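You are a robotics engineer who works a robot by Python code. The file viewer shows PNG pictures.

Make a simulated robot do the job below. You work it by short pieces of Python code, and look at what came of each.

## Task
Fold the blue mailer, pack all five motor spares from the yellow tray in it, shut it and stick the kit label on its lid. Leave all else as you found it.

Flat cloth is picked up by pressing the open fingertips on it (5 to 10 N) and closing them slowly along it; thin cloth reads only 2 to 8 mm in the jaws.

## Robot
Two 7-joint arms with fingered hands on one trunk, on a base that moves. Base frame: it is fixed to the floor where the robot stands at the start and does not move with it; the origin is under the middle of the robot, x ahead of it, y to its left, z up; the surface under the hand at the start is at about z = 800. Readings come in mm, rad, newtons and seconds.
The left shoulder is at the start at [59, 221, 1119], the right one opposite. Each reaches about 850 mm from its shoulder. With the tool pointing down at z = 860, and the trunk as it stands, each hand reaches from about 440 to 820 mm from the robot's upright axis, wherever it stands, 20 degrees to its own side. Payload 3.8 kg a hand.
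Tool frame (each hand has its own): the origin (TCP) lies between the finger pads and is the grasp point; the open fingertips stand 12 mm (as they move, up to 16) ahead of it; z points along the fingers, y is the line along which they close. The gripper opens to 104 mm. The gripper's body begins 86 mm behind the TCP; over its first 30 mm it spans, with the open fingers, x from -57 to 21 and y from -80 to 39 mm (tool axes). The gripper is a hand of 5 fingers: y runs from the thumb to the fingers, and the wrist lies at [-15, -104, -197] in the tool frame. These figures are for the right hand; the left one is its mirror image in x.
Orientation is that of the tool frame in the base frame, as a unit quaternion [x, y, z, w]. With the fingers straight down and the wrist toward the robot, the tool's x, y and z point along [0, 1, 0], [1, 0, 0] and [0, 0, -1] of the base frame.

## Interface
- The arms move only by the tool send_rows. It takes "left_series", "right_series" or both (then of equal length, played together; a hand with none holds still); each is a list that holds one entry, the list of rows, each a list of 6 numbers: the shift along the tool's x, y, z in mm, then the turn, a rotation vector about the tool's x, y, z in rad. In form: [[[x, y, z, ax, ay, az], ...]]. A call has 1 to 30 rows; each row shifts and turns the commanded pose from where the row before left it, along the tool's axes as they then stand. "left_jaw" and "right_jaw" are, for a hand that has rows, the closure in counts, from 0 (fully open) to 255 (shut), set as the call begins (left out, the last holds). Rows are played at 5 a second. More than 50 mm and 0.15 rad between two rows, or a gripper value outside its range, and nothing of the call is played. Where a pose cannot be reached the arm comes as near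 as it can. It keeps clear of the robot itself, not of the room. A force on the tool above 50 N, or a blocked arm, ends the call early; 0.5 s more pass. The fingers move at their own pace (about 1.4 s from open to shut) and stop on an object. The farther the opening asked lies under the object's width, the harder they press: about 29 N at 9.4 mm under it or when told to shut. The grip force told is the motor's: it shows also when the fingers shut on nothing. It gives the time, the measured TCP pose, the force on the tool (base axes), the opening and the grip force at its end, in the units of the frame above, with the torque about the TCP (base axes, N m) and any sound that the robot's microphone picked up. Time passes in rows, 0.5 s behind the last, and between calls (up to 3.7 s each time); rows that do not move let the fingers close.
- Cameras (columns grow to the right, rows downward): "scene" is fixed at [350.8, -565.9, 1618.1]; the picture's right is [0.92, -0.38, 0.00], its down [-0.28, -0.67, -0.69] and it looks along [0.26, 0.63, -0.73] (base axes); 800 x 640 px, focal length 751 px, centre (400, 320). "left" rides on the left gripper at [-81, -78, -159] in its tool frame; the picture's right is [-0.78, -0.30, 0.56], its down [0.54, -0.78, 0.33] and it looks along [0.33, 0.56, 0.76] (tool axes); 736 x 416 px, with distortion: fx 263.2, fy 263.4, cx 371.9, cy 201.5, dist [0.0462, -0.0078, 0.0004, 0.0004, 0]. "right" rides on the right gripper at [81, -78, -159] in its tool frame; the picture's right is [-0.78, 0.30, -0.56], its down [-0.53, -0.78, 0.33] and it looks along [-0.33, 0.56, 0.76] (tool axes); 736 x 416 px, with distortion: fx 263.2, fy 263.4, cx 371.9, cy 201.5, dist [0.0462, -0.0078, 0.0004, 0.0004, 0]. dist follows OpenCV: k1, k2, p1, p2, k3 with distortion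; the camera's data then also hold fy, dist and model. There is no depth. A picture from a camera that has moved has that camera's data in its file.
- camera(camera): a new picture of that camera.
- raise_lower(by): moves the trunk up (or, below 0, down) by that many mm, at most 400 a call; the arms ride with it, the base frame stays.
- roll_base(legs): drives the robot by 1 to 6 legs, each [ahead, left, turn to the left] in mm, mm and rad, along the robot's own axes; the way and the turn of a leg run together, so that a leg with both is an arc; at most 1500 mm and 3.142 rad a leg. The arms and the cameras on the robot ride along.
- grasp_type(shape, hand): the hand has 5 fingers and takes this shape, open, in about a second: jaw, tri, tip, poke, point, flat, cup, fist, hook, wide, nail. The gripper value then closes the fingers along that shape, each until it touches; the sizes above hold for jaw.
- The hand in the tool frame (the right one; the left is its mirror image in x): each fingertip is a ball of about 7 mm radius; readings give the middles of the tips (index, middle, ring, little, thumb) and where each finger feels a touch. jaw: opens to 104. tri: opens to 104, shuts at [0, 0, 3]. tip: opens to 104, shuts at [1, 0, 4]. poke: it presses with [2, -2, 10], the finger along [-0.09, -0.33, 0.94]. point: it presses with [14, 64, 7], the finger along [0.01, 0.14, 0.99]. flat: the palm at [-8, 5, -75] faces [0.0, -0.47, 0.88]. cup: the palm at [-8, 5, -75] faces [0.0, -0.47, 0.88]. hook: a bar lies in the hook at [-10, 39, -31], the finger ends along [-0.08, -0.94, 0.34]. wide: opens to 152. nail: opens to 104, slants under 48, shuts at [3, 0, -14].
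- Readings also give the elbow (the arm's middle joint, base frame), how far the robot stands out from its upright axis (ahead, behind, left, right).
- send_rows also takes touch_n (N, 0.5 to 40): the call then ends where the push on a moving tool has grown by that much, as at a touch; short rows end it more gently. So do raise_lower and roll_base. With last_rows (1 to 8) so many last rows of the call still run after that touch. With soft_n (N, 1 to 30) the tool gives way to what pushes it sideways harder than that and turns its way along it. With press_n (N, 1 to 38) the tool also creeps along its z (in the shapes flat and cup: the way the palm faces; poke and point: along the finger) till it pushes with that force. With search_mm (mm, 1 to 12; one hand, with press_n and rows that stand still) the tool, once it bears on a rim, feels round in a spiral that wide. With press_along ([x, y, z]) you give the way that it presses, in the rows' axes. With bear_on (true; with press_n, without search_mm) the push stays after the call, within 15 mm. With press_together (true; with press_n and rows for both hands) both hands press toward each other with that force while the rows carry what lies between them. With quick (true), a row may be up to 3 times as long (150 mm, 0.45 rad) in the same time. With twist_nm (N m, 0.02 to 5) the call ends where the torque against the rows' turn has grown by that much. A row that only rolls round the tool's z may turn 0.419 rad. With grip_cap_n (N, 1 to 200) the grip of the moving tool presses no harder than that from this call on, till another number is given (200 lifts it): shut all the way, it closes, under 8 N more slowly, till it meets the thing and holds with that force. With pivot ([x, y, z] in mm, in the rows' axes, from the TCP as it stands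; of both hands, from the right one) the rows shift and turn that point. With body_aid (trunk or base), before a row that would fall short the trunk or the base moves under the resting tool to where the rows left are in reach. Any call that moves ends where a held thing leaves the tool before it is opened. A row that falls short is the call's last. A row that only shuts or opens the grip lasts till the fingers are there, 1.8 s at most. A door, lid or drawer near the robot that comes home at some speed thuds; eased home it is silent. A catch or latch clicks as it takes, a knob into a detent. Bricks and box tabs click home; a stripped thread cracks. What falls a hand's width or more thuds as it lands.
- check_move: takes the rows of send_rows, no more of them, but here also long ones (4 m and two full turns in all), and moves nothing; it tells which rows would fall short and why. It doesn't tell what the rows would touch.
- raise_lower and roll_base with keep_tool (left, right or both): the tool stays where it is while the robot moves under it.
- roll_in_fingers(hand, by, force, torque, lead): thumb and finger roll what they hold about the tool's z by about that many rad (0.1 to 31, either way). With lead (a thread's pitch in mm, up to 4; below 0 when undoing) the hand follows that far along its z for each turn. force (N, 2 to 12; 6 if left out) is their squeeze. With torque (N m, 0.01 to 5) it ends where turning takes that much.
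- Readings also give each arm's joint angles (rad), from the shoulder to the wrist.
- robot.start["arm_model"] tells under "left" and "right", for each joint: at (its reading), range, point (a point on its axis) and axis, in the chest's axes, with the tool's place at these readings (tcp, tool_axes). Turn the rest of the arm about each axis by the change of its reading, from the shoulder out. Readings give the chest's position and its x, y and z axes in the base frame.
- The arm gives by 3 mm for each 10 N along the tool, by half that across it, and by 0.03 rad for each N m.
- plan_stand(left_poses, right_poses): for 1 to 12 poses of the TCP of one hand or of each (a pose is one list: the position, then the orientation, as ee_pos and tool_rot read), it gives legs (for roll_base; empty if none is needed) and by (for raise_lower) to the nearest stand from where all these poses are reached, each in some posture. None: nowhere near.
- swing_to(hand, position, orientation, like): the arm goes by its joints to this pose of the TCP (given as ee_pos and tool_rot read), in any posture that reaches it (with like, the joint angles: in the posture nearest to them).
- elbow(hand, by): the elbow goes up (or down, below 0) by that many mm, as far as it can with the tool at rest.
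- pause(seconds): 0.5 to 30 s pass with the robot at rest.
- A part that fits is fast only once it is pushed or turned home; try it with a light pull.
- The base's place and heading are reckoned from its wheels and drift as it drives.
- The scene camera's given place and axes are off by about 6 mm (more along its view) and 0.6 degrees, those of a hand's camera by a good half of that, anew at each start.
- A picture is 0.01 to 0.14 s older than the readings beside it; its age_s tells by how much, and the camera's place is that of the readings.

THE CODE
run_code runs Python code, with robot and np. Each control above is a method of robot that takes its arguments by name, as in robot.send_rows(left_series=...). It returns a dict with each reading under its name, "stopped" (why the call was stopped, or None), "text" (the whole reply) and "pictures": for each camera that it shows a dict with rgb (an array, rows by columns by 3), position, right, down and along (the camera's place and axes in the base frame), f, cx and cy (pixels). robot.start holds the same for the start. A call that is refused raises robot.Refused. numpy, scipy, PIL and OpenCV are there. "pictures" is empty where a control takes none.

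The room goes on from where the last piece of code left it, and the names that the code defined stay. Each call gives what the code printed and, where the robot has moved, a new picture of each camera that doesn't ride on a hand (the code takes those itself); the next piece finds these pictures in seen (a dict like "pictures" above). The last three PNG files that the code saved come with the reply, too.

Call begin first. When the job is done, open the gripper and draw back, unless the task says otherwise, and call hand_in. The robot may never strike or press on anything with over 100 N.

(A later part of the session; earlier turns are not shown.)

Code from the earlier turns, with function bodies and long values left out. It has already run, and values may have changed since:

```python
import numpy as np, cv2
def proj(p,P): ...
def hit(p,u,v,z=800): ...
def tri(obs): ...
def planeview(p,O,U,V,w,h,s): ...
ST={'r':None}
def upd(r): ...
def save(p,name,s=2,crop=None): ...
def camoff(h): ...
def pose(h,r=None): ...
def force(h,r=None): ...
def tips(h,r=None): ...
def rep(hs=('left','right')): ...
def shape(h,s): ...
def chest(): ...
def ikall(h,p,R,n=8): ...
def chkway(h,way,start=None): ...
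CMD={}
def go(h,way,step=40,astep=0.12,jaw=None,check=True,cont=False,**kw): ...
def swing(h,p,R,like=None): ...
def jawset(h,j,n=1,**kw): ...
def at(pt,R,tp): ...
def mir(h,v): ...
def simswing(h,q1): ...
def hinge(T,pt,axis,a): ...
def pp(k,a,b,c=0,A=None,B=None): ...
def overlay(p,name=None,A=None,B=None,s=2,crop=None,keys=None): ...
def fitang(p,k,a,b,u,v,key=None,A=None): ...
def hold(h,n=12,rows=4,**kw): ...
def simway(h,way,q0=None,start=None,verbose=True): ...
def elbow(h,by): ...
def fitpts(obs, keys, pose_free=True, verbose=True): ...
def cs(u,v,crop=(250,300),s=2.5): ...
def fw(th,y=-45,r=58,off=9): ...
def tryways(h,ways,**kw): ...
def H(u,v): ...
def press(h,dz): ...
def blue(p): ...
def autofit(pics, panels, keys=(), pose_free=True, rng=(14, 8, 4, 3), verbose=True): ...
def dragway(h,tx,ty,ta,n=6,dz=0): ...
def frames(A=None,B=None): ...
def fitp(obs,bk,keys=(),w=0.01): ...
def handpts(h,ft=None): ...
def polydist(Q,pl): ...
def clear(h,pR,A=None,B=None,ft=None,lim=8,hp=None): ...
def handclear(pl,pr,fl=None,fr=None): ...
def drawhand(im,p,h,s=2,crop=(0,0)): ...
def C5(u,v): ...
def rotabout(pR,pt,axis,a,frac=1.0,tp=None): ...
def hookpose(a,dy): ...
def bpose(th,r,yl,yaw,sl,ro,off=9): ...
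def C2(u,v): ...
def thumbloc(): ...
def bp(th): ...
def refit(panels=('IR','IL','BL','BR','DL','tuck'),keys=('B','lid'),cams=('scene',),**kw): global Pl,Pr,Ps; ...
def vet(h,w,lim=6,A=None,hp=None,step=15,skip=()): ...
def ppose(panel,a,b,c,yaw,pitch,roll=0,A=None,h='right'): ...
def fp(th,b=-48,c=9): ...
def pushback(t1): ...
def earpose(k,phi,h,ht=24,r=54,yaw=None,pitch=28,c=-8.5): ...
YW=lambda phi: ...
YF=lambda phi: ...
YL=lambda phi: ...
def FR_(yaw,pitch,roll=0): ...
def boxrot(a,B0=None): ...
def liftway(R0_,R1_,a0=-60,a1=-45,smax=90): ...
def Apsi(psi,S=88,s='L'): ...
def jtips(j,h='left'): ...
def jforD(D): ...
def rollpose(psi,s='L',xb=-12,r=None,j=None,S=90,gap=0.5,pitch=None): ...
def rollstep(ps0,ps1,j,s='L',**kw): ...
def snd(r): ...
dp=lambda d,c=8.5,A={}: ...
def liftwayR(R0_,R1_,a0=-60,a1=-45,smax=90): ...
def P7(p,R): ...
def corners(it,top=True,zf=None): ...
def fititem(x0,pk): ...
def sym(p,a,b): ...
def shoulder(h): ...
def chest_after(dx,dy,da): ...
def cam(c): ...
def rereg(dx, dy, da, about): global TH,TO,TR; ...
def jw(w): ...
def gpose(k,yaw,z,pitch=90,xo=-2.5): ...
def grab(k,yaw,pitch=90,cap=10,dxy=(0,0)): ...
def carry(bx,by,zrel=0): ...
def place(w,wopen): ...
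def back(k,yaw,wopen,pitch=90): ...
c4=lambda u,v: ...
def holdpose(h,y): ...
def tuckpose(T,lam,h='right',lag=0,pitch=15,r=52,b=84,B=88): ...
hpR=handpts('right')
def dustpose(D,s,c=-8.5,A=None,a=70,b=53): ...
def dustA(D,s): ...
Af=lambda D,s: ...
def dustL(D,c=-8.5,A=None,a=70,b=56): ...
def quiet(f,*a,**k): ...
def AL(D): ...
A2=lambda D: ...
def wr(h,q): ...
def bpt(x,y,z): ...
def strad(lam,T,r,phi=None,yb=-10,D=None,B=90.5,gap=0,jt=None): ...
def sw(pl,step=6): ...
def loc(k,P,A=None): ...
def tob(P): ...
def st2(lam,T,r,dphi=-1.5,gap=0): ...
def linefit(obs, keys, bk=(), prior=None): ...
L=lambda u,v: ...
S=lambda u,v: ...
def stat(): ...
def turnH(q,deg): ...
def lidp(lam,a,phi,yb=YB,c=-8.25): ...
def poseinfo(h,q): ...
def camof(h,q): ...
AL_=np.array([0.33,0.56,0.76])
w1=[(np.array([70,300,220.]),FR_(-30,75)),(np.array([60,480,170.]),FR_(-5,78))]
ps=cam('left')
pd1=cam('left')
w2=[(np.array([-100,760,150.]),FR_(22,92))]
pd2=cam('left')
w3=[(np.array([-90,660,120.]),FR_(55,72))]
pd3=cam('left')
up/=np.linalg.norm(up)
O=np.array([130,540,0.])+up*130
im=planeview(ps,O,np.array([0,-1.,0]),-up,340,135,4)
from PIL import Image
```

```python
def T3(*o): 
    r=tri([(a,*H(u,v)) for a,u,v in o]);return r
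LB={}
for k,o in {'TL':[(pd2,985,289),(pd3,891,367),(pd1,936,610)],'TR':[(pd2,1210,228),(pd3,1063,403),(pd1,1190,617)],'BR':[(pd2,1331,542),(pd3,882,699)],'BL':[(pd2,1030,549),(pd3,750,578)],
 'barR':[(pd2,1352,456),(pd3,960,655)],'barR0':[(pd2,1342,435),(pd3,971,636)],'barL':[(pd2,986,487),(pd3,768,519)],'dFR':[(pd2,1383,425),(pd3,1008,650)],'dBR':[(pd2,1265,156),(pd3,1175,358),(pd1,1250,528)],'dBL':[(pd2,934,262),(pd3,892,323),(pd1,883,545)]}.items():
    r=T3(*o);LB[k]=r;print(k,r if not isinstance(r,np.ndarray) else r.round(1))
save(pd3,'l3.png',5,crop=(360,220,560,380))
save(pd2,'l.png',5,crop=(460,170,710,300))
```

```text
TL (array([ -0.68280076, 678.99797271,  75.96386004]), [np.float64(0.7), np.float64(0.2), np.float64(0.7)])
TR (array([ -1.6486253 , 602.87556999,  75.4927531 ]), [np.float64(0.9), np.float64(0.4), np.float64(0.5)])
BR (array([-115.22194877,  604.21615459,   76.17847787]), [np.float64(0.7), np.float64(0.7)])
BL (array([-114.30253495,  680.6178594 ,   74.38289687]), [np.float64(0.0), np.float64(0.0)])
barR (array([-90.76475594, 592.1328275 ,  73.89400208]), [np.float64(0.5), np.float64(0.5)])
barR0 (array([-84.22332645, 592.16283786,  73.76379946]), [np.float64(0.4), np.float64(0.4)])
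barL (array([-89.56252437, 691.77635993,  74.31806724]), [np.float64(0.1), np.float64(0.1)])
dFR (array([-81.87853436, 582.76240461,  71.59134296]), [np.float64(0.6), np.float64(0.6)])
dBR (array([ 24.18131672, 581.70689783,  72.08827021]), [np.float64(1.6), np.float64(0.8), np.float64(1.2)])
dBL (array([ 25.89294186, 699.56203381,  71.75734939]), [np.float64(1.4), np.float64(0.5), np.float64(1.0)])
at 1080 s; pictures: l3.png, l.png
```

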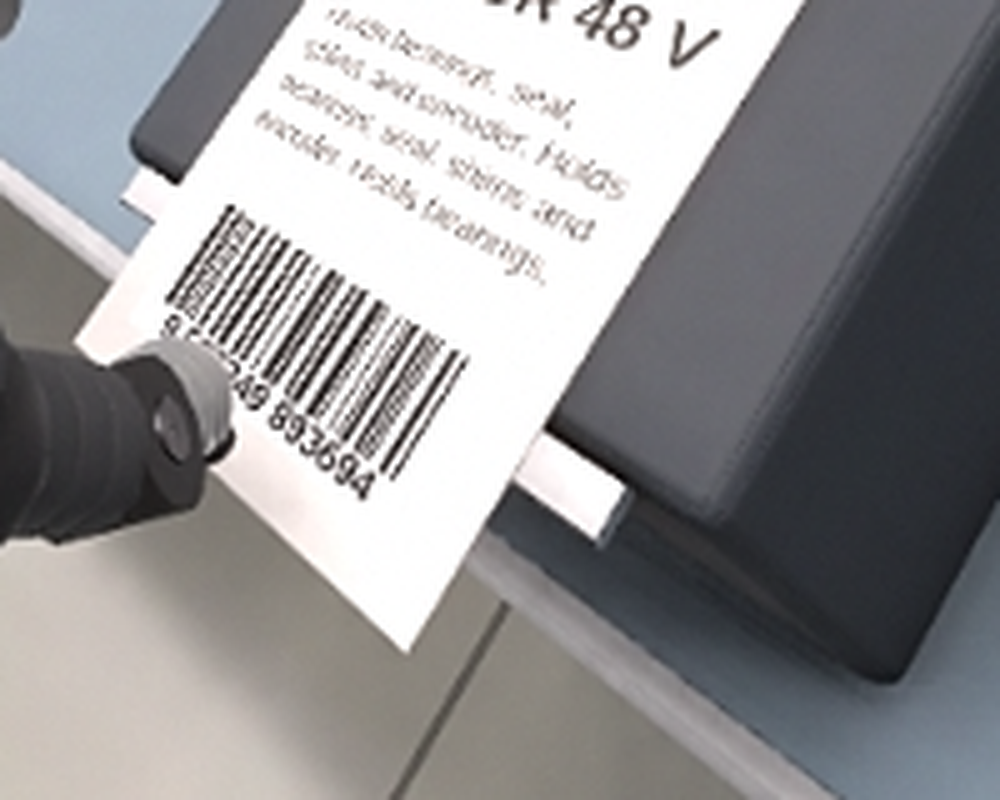

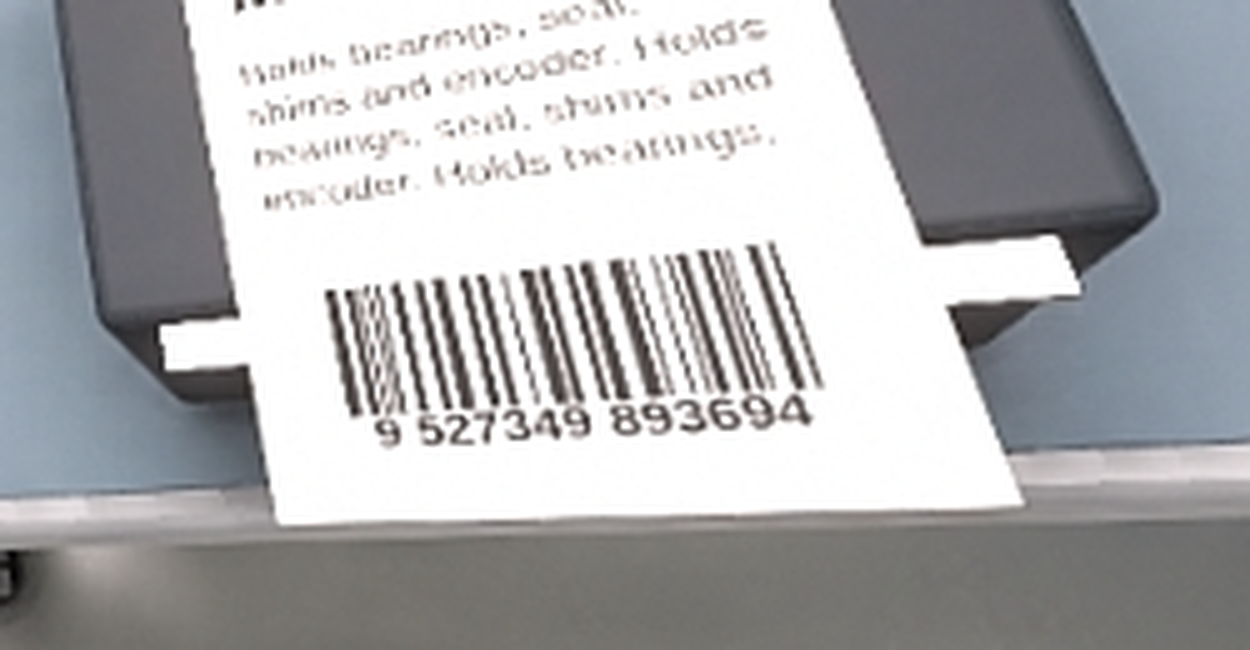

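```python
LBc={k:np.array(v[0]) for k,v in LB.items()}
r=ST['r'];print({k:v for k,v in r.items() if 'base' in k or 'stand' in k or 'out' in k or 'chest' in k})
P,R=pose('left')
go('left',[(P+np.array([0,0,40.]),R),(np.array([-10,560,220.]),FR_(15,65))],step=35)
P,R=pose('right')
go('right',[(np.array([70,-260,260.]),FR_(50,60))],step=35)
r=upd(robot.roll_base(legs=[[-170,0,0],[0,260,0]]))
print(r['stopped'],{k:v for k,v in r.items() if 'base' in k})
CMD.clear()
rep();print(shoulder('left'),shoulder('right'))
```

```text
{"left joints allow a turn about the tool's z of": [0.524, -2.094], 'stands out': [529.0, 367.0, 729.0, 549.0], 'chest position': [256.0, -269.9, 1203.6], 'chest axes': [[0.9314, 0.3533, -0.0872], [-0.3547, 0.935, 0.0001], [0.0816, 0.0308, 0.9962]]}
None {}
left p [-185.1  819.8  222.1] F [0.6 0.1 0.4] w 54.7 g 0.0 q [ 1.57  2.24 -1.68  2.11  1.15 -0.33  0.43] elb [-677.  717.  410.]
   tips [[-151.6, 823.0, 233.0], [-155.7, 840.0, 233.3], [-161.7, 854.9, 236.9], [-169.6, 869.5, 249.2], [-214.5, 811.9, 203.4]]
right p [-103.2   -2.   260.1] F [-0.4 -0.1 -0.3] w 96.1 g 0.0 q [ 0.37  1.85 -0.49  2.12 -0.18  0.44  1.72] elb [-511. -257.  469.]
   tips [[-78.9, 49.0, 291.1], [-117.6, -34.7, 305.9], [-108.4, -48.5, 309.7], [-101.4, -58.6, 312.9], [-108.9, 19.8, 298.5]]
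[-520.34856098  468.70873174  403.08494515] [-519.64992814   26.52783069  402.23570813]
at 1087 s; pictures: scene
```

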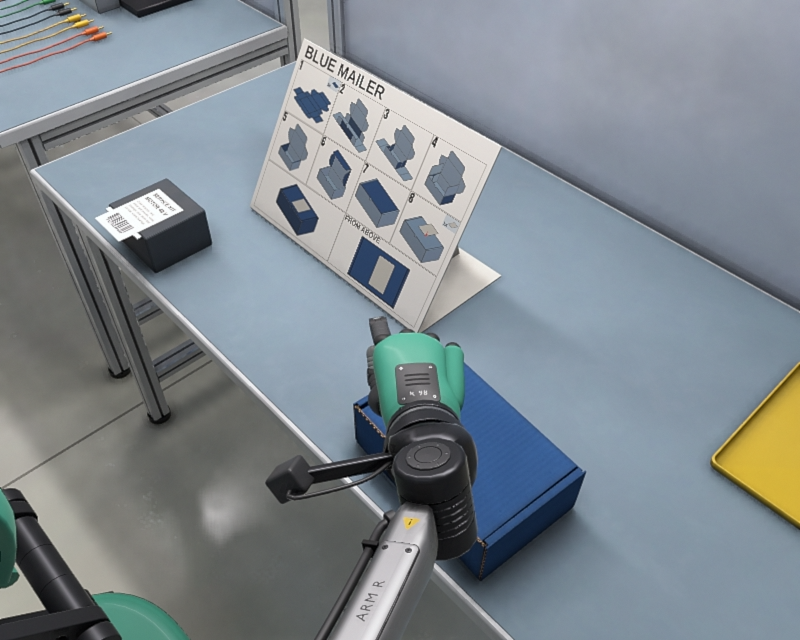

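```python
Rp=FR_(-0.7,0)
G0=np.array([-107,642.3,75.5])
wp=[(np.array([-190,720,150.]),FR_(5,30)),(G0+np.array([-80,1,0]),Rp),(G0,Rp)]
print(chkway('left',wp))
print(poseinfo('left',wp[-1]))
sol=quiet(ikall,'left',G0,Rp)
for s in sol: print(s[0].round(2),round(s[1],2),s[2].round())
p=cam('scene')
print([ (k,np.round(proj(p,LBc[k]),1)) for k in ['TL','TR','BR','BL']])
save(p,'o.png',8,crop=(80,165,220,275))
```

```text
(True, 'every row is in reach')
('tcp', array([-107.,  642.,   76.]), 'yaw', -1, 'pit', 0, 'wr', array([-304.,  660.,  -28.]), 519)
[ 0.07  1.01 -0.86  1.36  1.21  1.52 -0.21] 0.48 [-505.  704.  229.]
[-0.24  0.45  0.06  1.36  0.35  1.14  0.18] 0.85 [-576.  598.  146.]
[ 0.26  1.07 -1.16  1.36 -1.79 -1.62  2.9 ] 0.1 [-480.  712.  244.]
[ 0.1  -0.2   0.92  1.36  2.3  -1.31 -2.29] 0.2 [-497.  434.  113.]
[-0.14  0.84 -0.45  1.36  0.94  1.36 -0.12] 0.65 [-541.  678.  199.]
[('TL', array([[160.5, 188.7]])), ('TR', array([[185.1, 210.3]])), ('BR', array([[120.5, 240.9]])), ('BL', array([[ 97.2, 218.4]]))]
at 1087 s; pictures: scene, o.png
```

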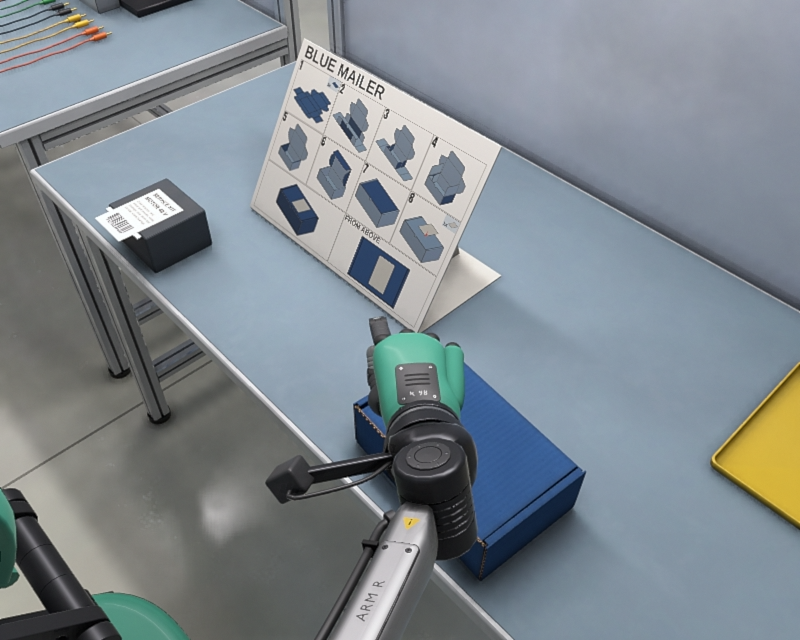

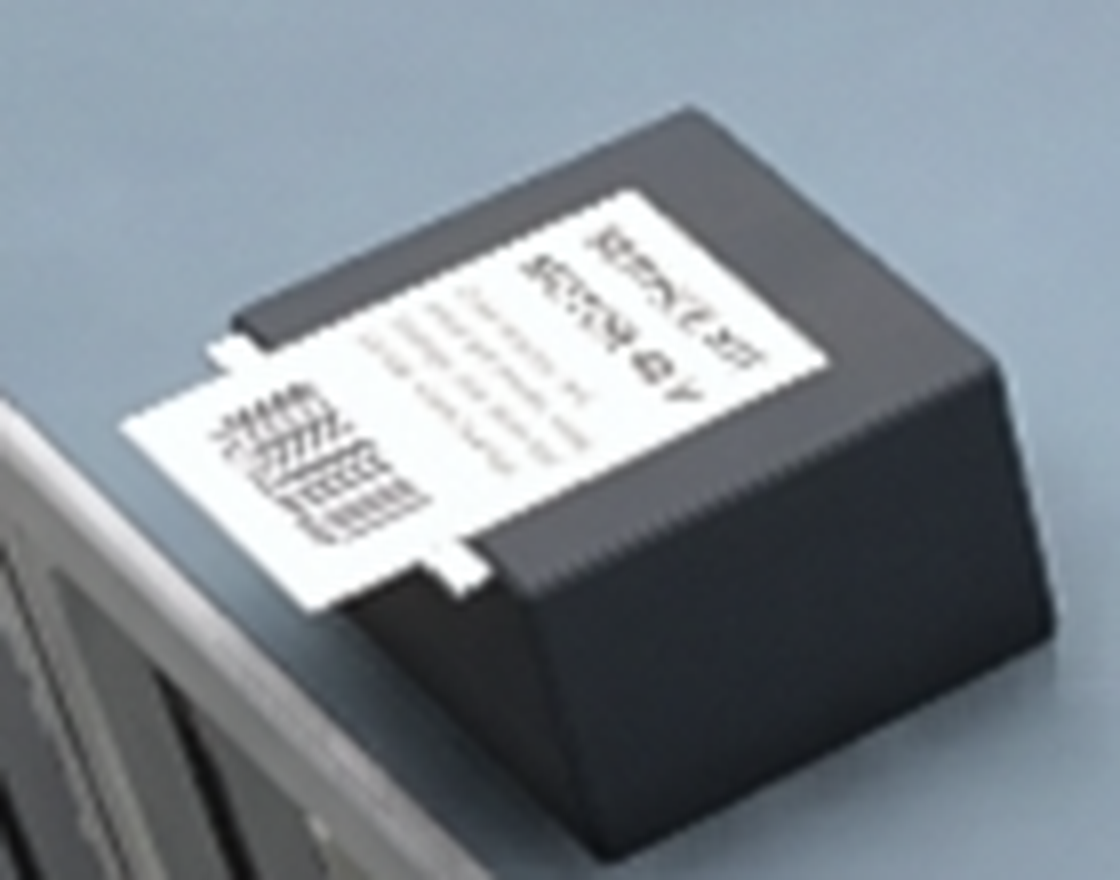

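```python
upd(robot.raise_lower(by=-70));CMD.clear()
shape('left','tri')
jawset('left',int(jw(28)),n=4,grip_cap_n=10)
print(chkway('left',wp))
go('left',wp[:2],step=35)
wr_=[(np.array([-80,250,190.]),FR_(65,50)),(np.array([-50,470,75.]),FR_(70,40))]
print(chkway('right',wr_),camof('right',wr_[-1]).round(),clear('right',wr_[-1],lim=50,hp=hpR))
if vet('right',wr_,lim=30,hp=hpR): go('right',wr_,step=35)
rep()
pl=cam('left');pr=cam('right')
from PIL import ImageDraw
def mark(p,pts,name,s=2,crop=None,closed=True):
    im=Image.fromarray(p['rgb']);x0,y0=(crop[:2] if crop else (0,0))
    if crop: im=im.crop(crop)
    im=im.resize((im.width*s,im.height*s),Image.BICUBIC);d=ImageDraw.Draw(im)
    uv=[tuple(((np.array(proj(p,q)).ravel()[:2]-[x0,y0])+0.5)*s) for q in pts]
    for u,v in uv: d.ellipse([u-2,v-2,u+2,v+2],fill=(255,0,0))
    im.save(name)
LC=[LBc[k] for k in ['TL','TR','BR','BL','barR','barL']]
mark(pl,LC,'l.png');mark(pr,LC,'r.png')
```

```text
(True, 'every row is in reach')
(True, 'every row is in reach') [-185.  336.  117.] {}
left p [-185.2  643.2   74.8] F [-0.3  0.2 -0.6] w 28.6 g 0.0 q [ 1.36  1.4  -2.53  1.86  1.53  1.99 -0.42] elb [-446.  757.  282.]
   tips [[-180.9, 636.2, 95.1], [-180.4, 651.8, 95.7], [-239.6, 668.5, 67.0], [-246.6, 680.6, 67.1], [-182.2, 642.7, 51.9]]
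right p [-50.8 470.4  76.7] F [0.1 0.1 0.1] w 96.1 g 0.0 q [ 0.96  0.26 -1.22  1.5  -1.26  0.16  2.09] elb [-281.  -20.  133.]
   tips [[-50.0, 513.5, 124.6], [-57.9, 422.0, 108.0], [-44.9, 411.2, 110.0], [-35.3, 403.2, 111.8], [-68.3, 475.9, 117.3]]
at 1101 s; pictures: scene, l.png, r.png
```

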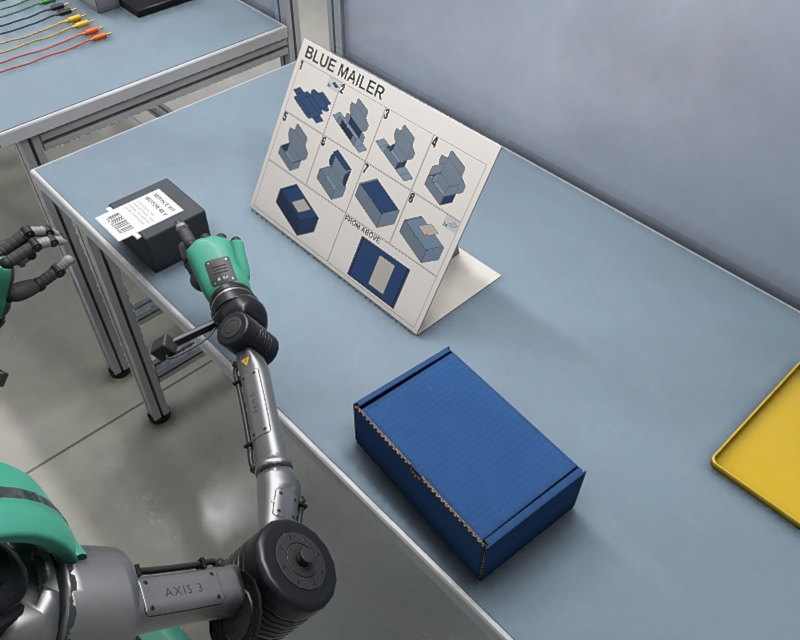

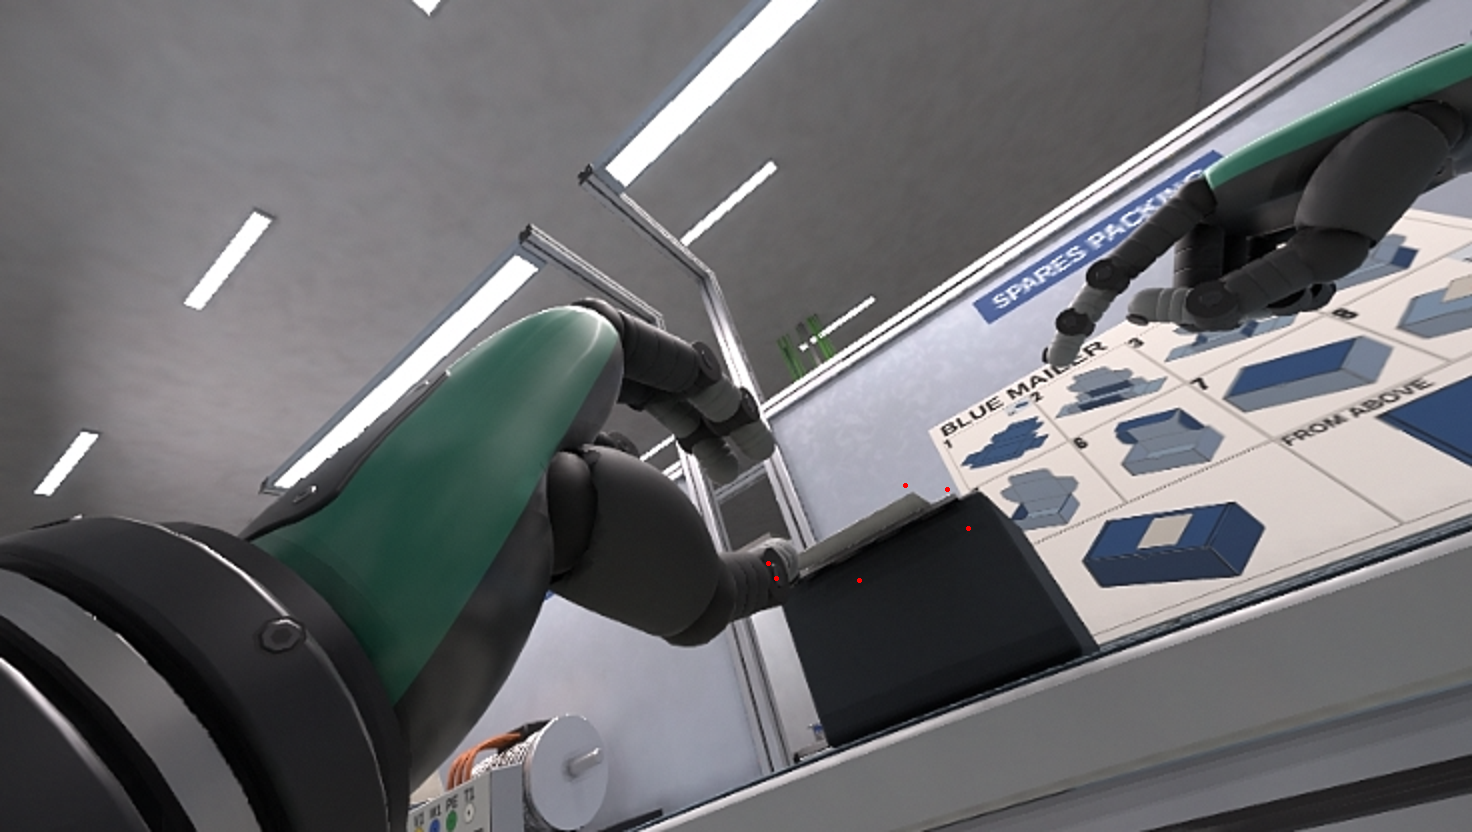

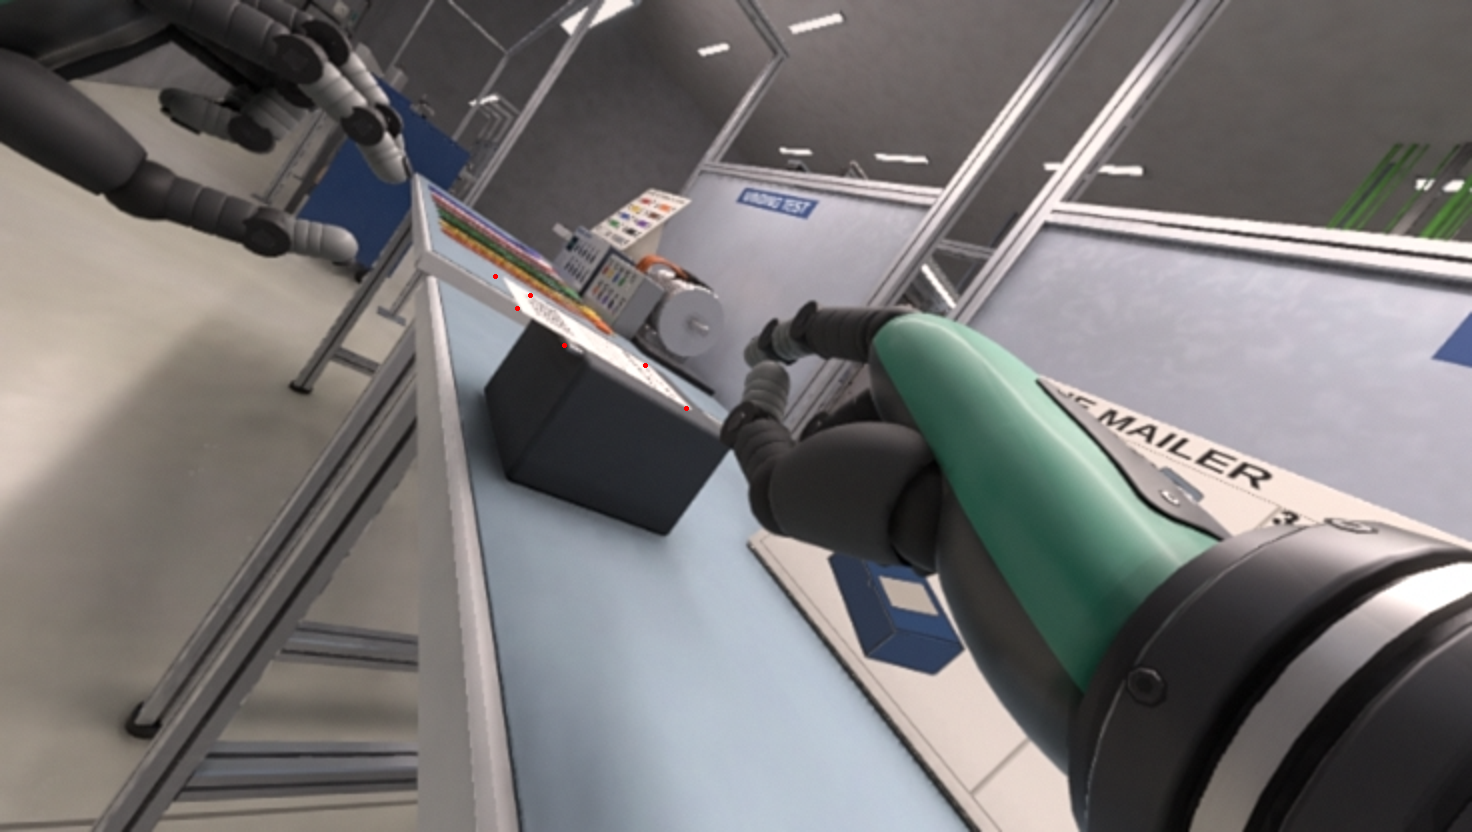

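```python
elbow('left',-90)
go('left',[(G0+np.array([-38,0.5,0]),Rp)],step=15)
rep()
pl=cam('left');pr=cam('right')
mark(pl,LC,'l.png',6,(340,190,540,340));mark(pr,LC+list(tips('left')),'r.png',6,(170,80,370,230))
```

```text
left p [-145.3  642.7   76.7] F [ 0.7 -0.4  0.3] w 28.6 g 0.1 q [-0.38  1.29 -0.48  1.81  1.29  1.58 -0.35] elb [-522.  745.  230.]
   tips [[-141.0, 635.7, 97.0], [-140.5, 651.3, 97.6], [-199.6, 668.1, 68.7], [-206.6, 680.2, 68.8], [-142.2, 642.2, 53.8]]
right p [-50.3 470.9  75.8] F [-0.3 -1.5 -0.2] w 96.1 g 0.1 q [ 0.97  0.27 -1.22  1.5  -1.25  0.16  2.09] elb [-281.  -27.  135.]
   tips [[-49.4, 513.9, 123.7], [-57.4, 422.4, 107.1], [-44.3, 411.6, 109.0], [-34.7, 403.6, 110.9], [-67.8, 476.3, 116.4]]
at 1105 s; pictures: scene, l.png, r.png
```

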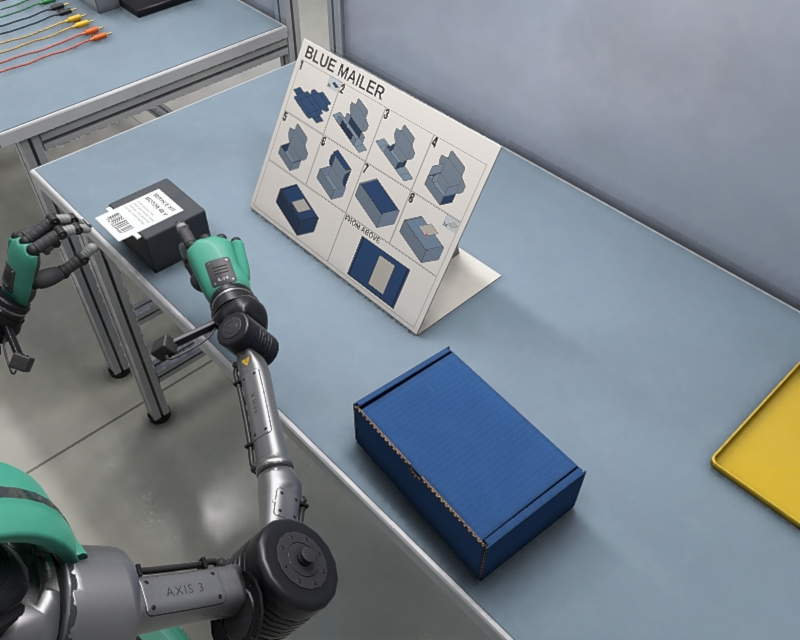

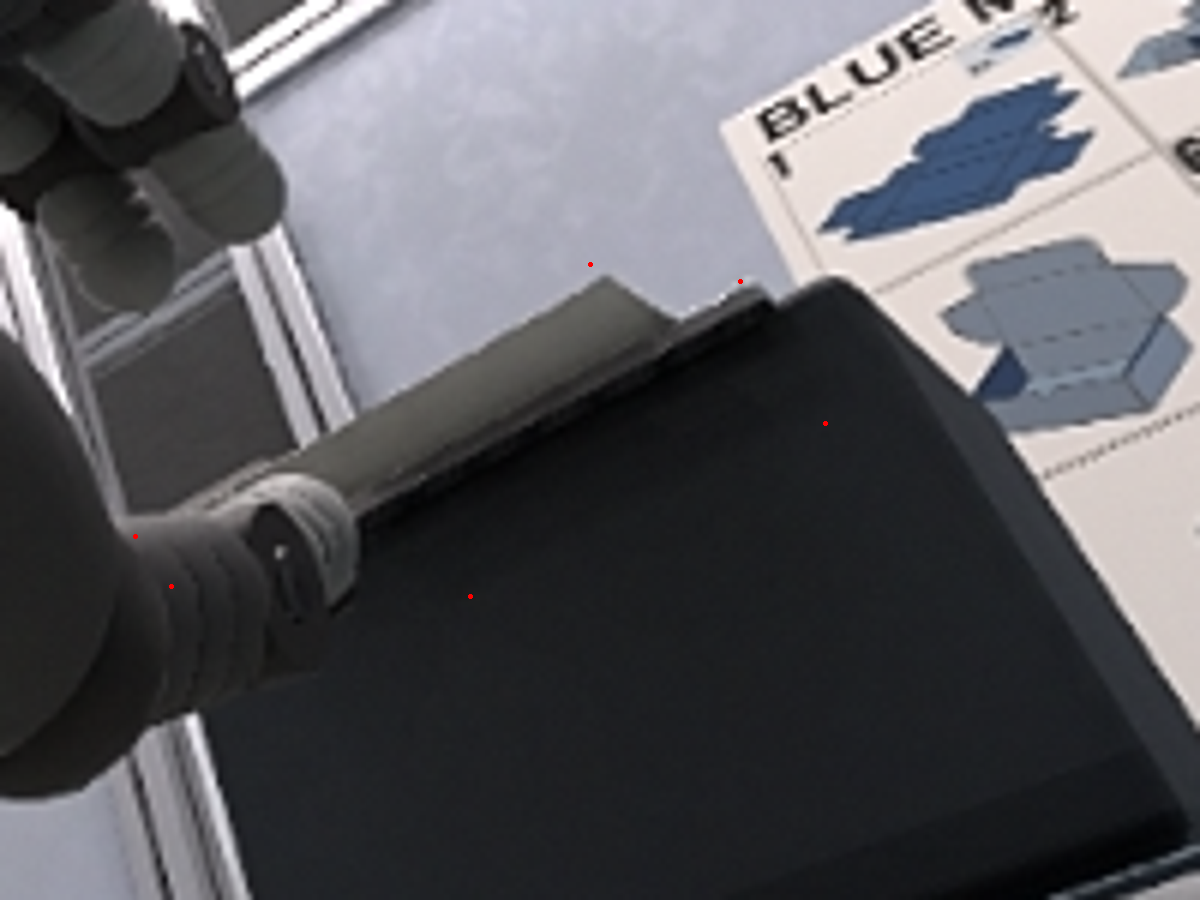

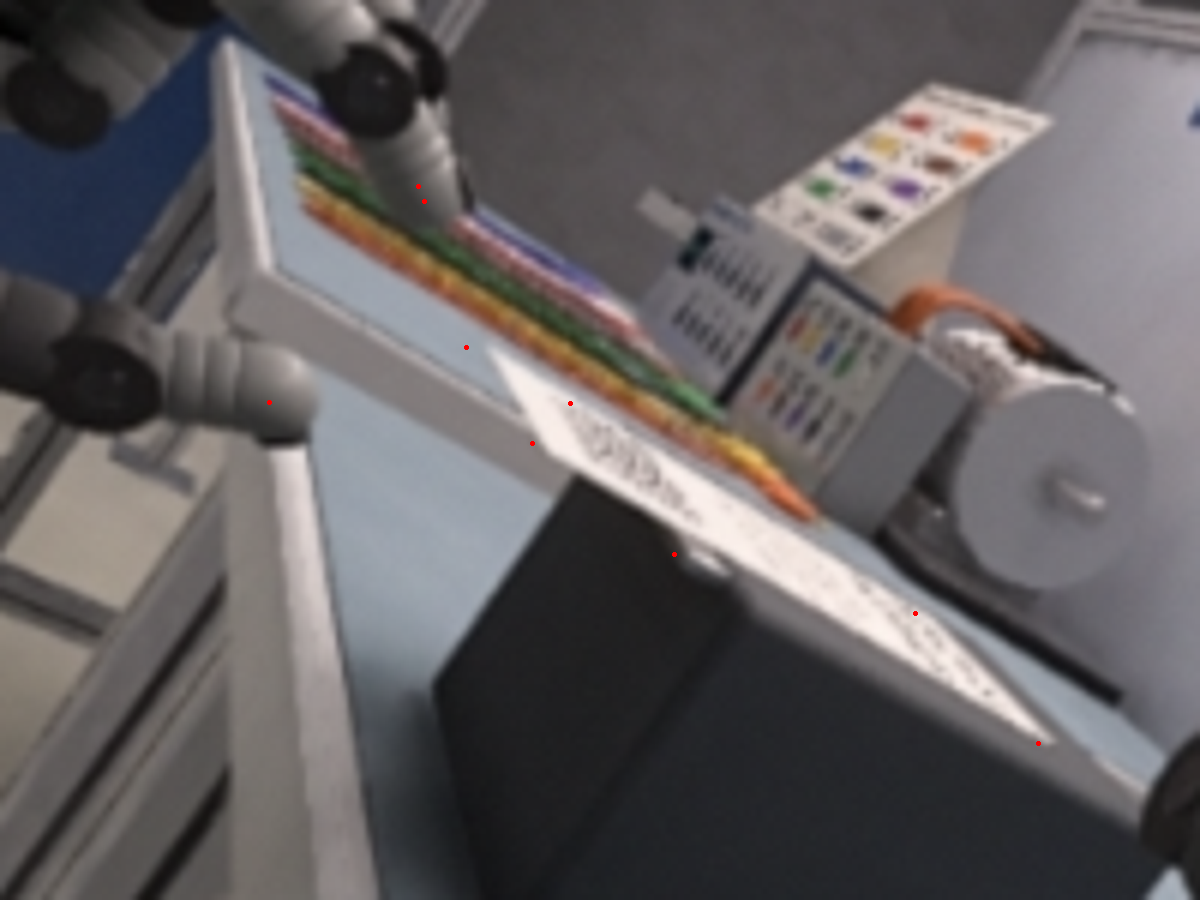

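```python
a=tri([(pl,*cs(608,275,(340,190),6)),(pr,*cs(545,448,(170,80),6))]);print('BR',a[0].round(1),a[1],(a[0]-LBc['BR']).round(1))
b=tri([(pl,*cs(752,283,(340,190),6)),(pr,*cs(685,553,(170,80),6))]);print('bar',b[0].round(1),b[1],(b[0]-LBc['barR']).round(1))
print('BL',hit(pr,*cs(488,345,(170,80),6),75.5).round(1))
t=tips('left')
print('thumb seen offset', (np.array(cs(272,392,(170,80),6))-np.array(proj(pr,t[4])).ravel()[:2]).round(1))
```

```text
BR [-112.9  603.7   75.8] [np.float64(0.9), np.float64(0.9)] [ 2.3 -0.6 -0.4]
bar [-89.3 591.4  74.4] [np.float64(0.8), np.float64(0.8)] [ 1.5 -0.8  0.5]
BL [-108.4  694.    75.5]
thumb seen offset [ 0.5 -1.8]
at 1105 s; pictures: none, as the robot has not moved
```

```python
G1=np.array([-104.3,641.7,75.8])
go('left',[(G1,Rp)],step=6,cont=True)
P,R=pose('left');print(P.round(1))
e=G1-P
if np.abs(e).max()>0.7:
    c=CMD['left'];go('left',[(c[0]+e,c[1])],step=2,cont=True)
print(pose('left')[0].round(1),force('left').round(1))
jawset('left',int(jw(10)),n=3,grip_cap_n=10)
rep()
pr=cam('right');mark(pr,list(tips('left')),'r.png',6,(170,80,370,230))
pl=cam('left');save(pl,'l.png',6,crop=(320,170,520,320))
```

```text
[-105.9  642.3   75.9]
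[-105.7  639.3   77.4] [0.2 0.5 0.4]
left p [-105.8  639.3   77.4] F [0.  0.2 0. ] w 10.5 g 0.0 q [-0.23  1.2  -0.48  1.74  1.26  1.44 -0.32] elb [-521.  738.  207.]
   tips [[-102.2, 630.5, 89.0], [-102.6, 647.8, 90.2], [-160.3, 664.3, 69.5], [-166.9, 676.9, 69.2], [-102.7, 639.4, 64.6]]
right p [-50.5 470.8  75.8] F [ 0.2 -0.   0.1] w 96.1 g 0.3 q [ 0.97  0.27 -1.22  1.5  -1.25  0.16  2.09] elb [-281.  -27.  135.]
   tips [[-49.6, 513.9, 123.7], [-57.5, 422.4, 107.1], [-44.5, 411.6, 109.0], [-34.8, 403.6, 110.9], [-67.9, 476.3, 116.4]]
at 1109 s; pictures: scene, r.png, l.png
```

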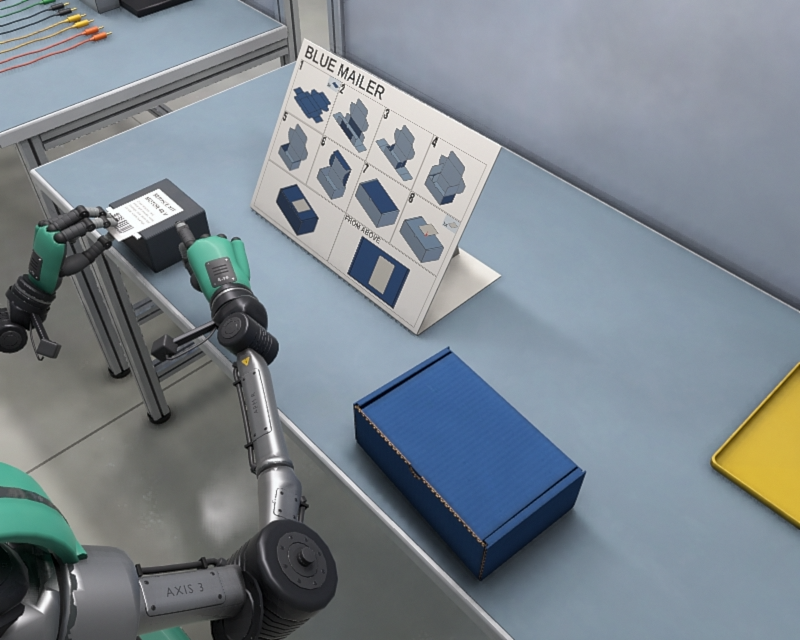

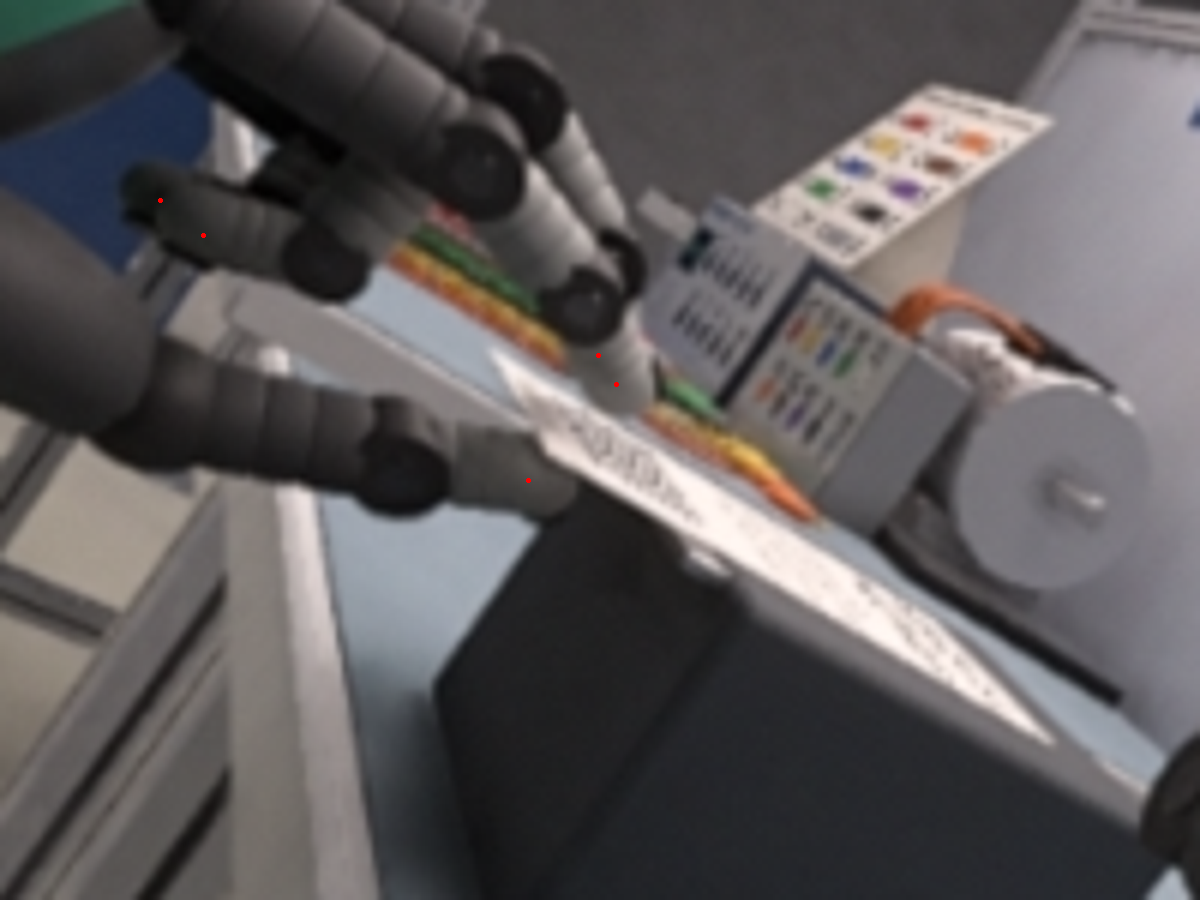

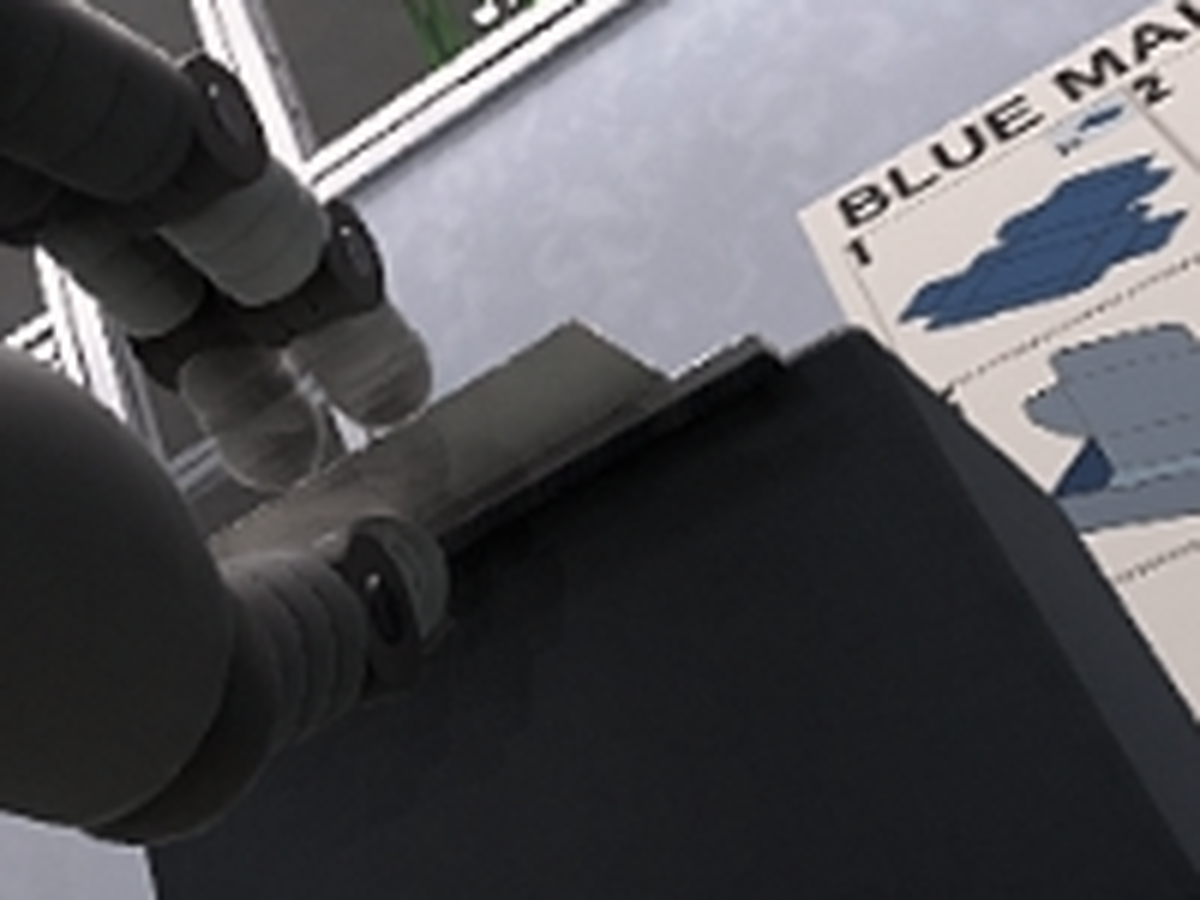

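```python
c=CMD['left'];go('left',[(c[0]+np.array([1.2,1.2,-1.2]),c[1])],step=2,cont=True)
print(pose('left')[0].round(1),force('left').round(1))
jawset('left',255,n=4,grip_cap_n=8)
rep()
pr=cam('right');mark(pr,list(tips('left')),'r.png',6,(170,80,370,230))
pl=cam('left');save(pl,'l.png',6,crop=(320,170,520,320))
p=cam('scene');save(p,'o.png',8,crop=(60,165,220,275))
```

```text
[-103.6  641.6   75.3] [ 0.4  1.1 -0.3]
left p [-103.6  641.3   75. ] F [ 0.3 -0.2  0.9] w 0.2 g 8.9 q [-0.22  1.19 -0.48  1.73  1.25  1.44 -0.32] elb [-519.  738.  205.]
   tips [[-99.5, 633.2, 80.6], [-100.8, 648.7, 81.0], [-165.5, 666.2, 68.5], [-171.1, 677.7, 68.0], [-99.4, 641.6, 69.4]]
right p [-50.5 470.8  75.8] F [-0.2  0.1 -0. ] w 96.1 g 0.0 q [ 0.97  0.26 -1.22  1.5  -1.25  0.16  2.08] elb [-281.  -27.  135.]
   tips [[-49.6, 513.9, 123.7], [-57.5, 422.4, 107.1], [-44.5, 411.6, 109.0], [-34.8, 403.6, 110.9], [-67.9, 476.3, 116.4]]
    None {'left_touch': [[-9.4, -1.2, 4.0], [8.3, -0.2, 2.9], None, None, [0.4, 0.0, 2.8]]}
at 1111 s; pictures: scene, r.png, l.png, o.png
```

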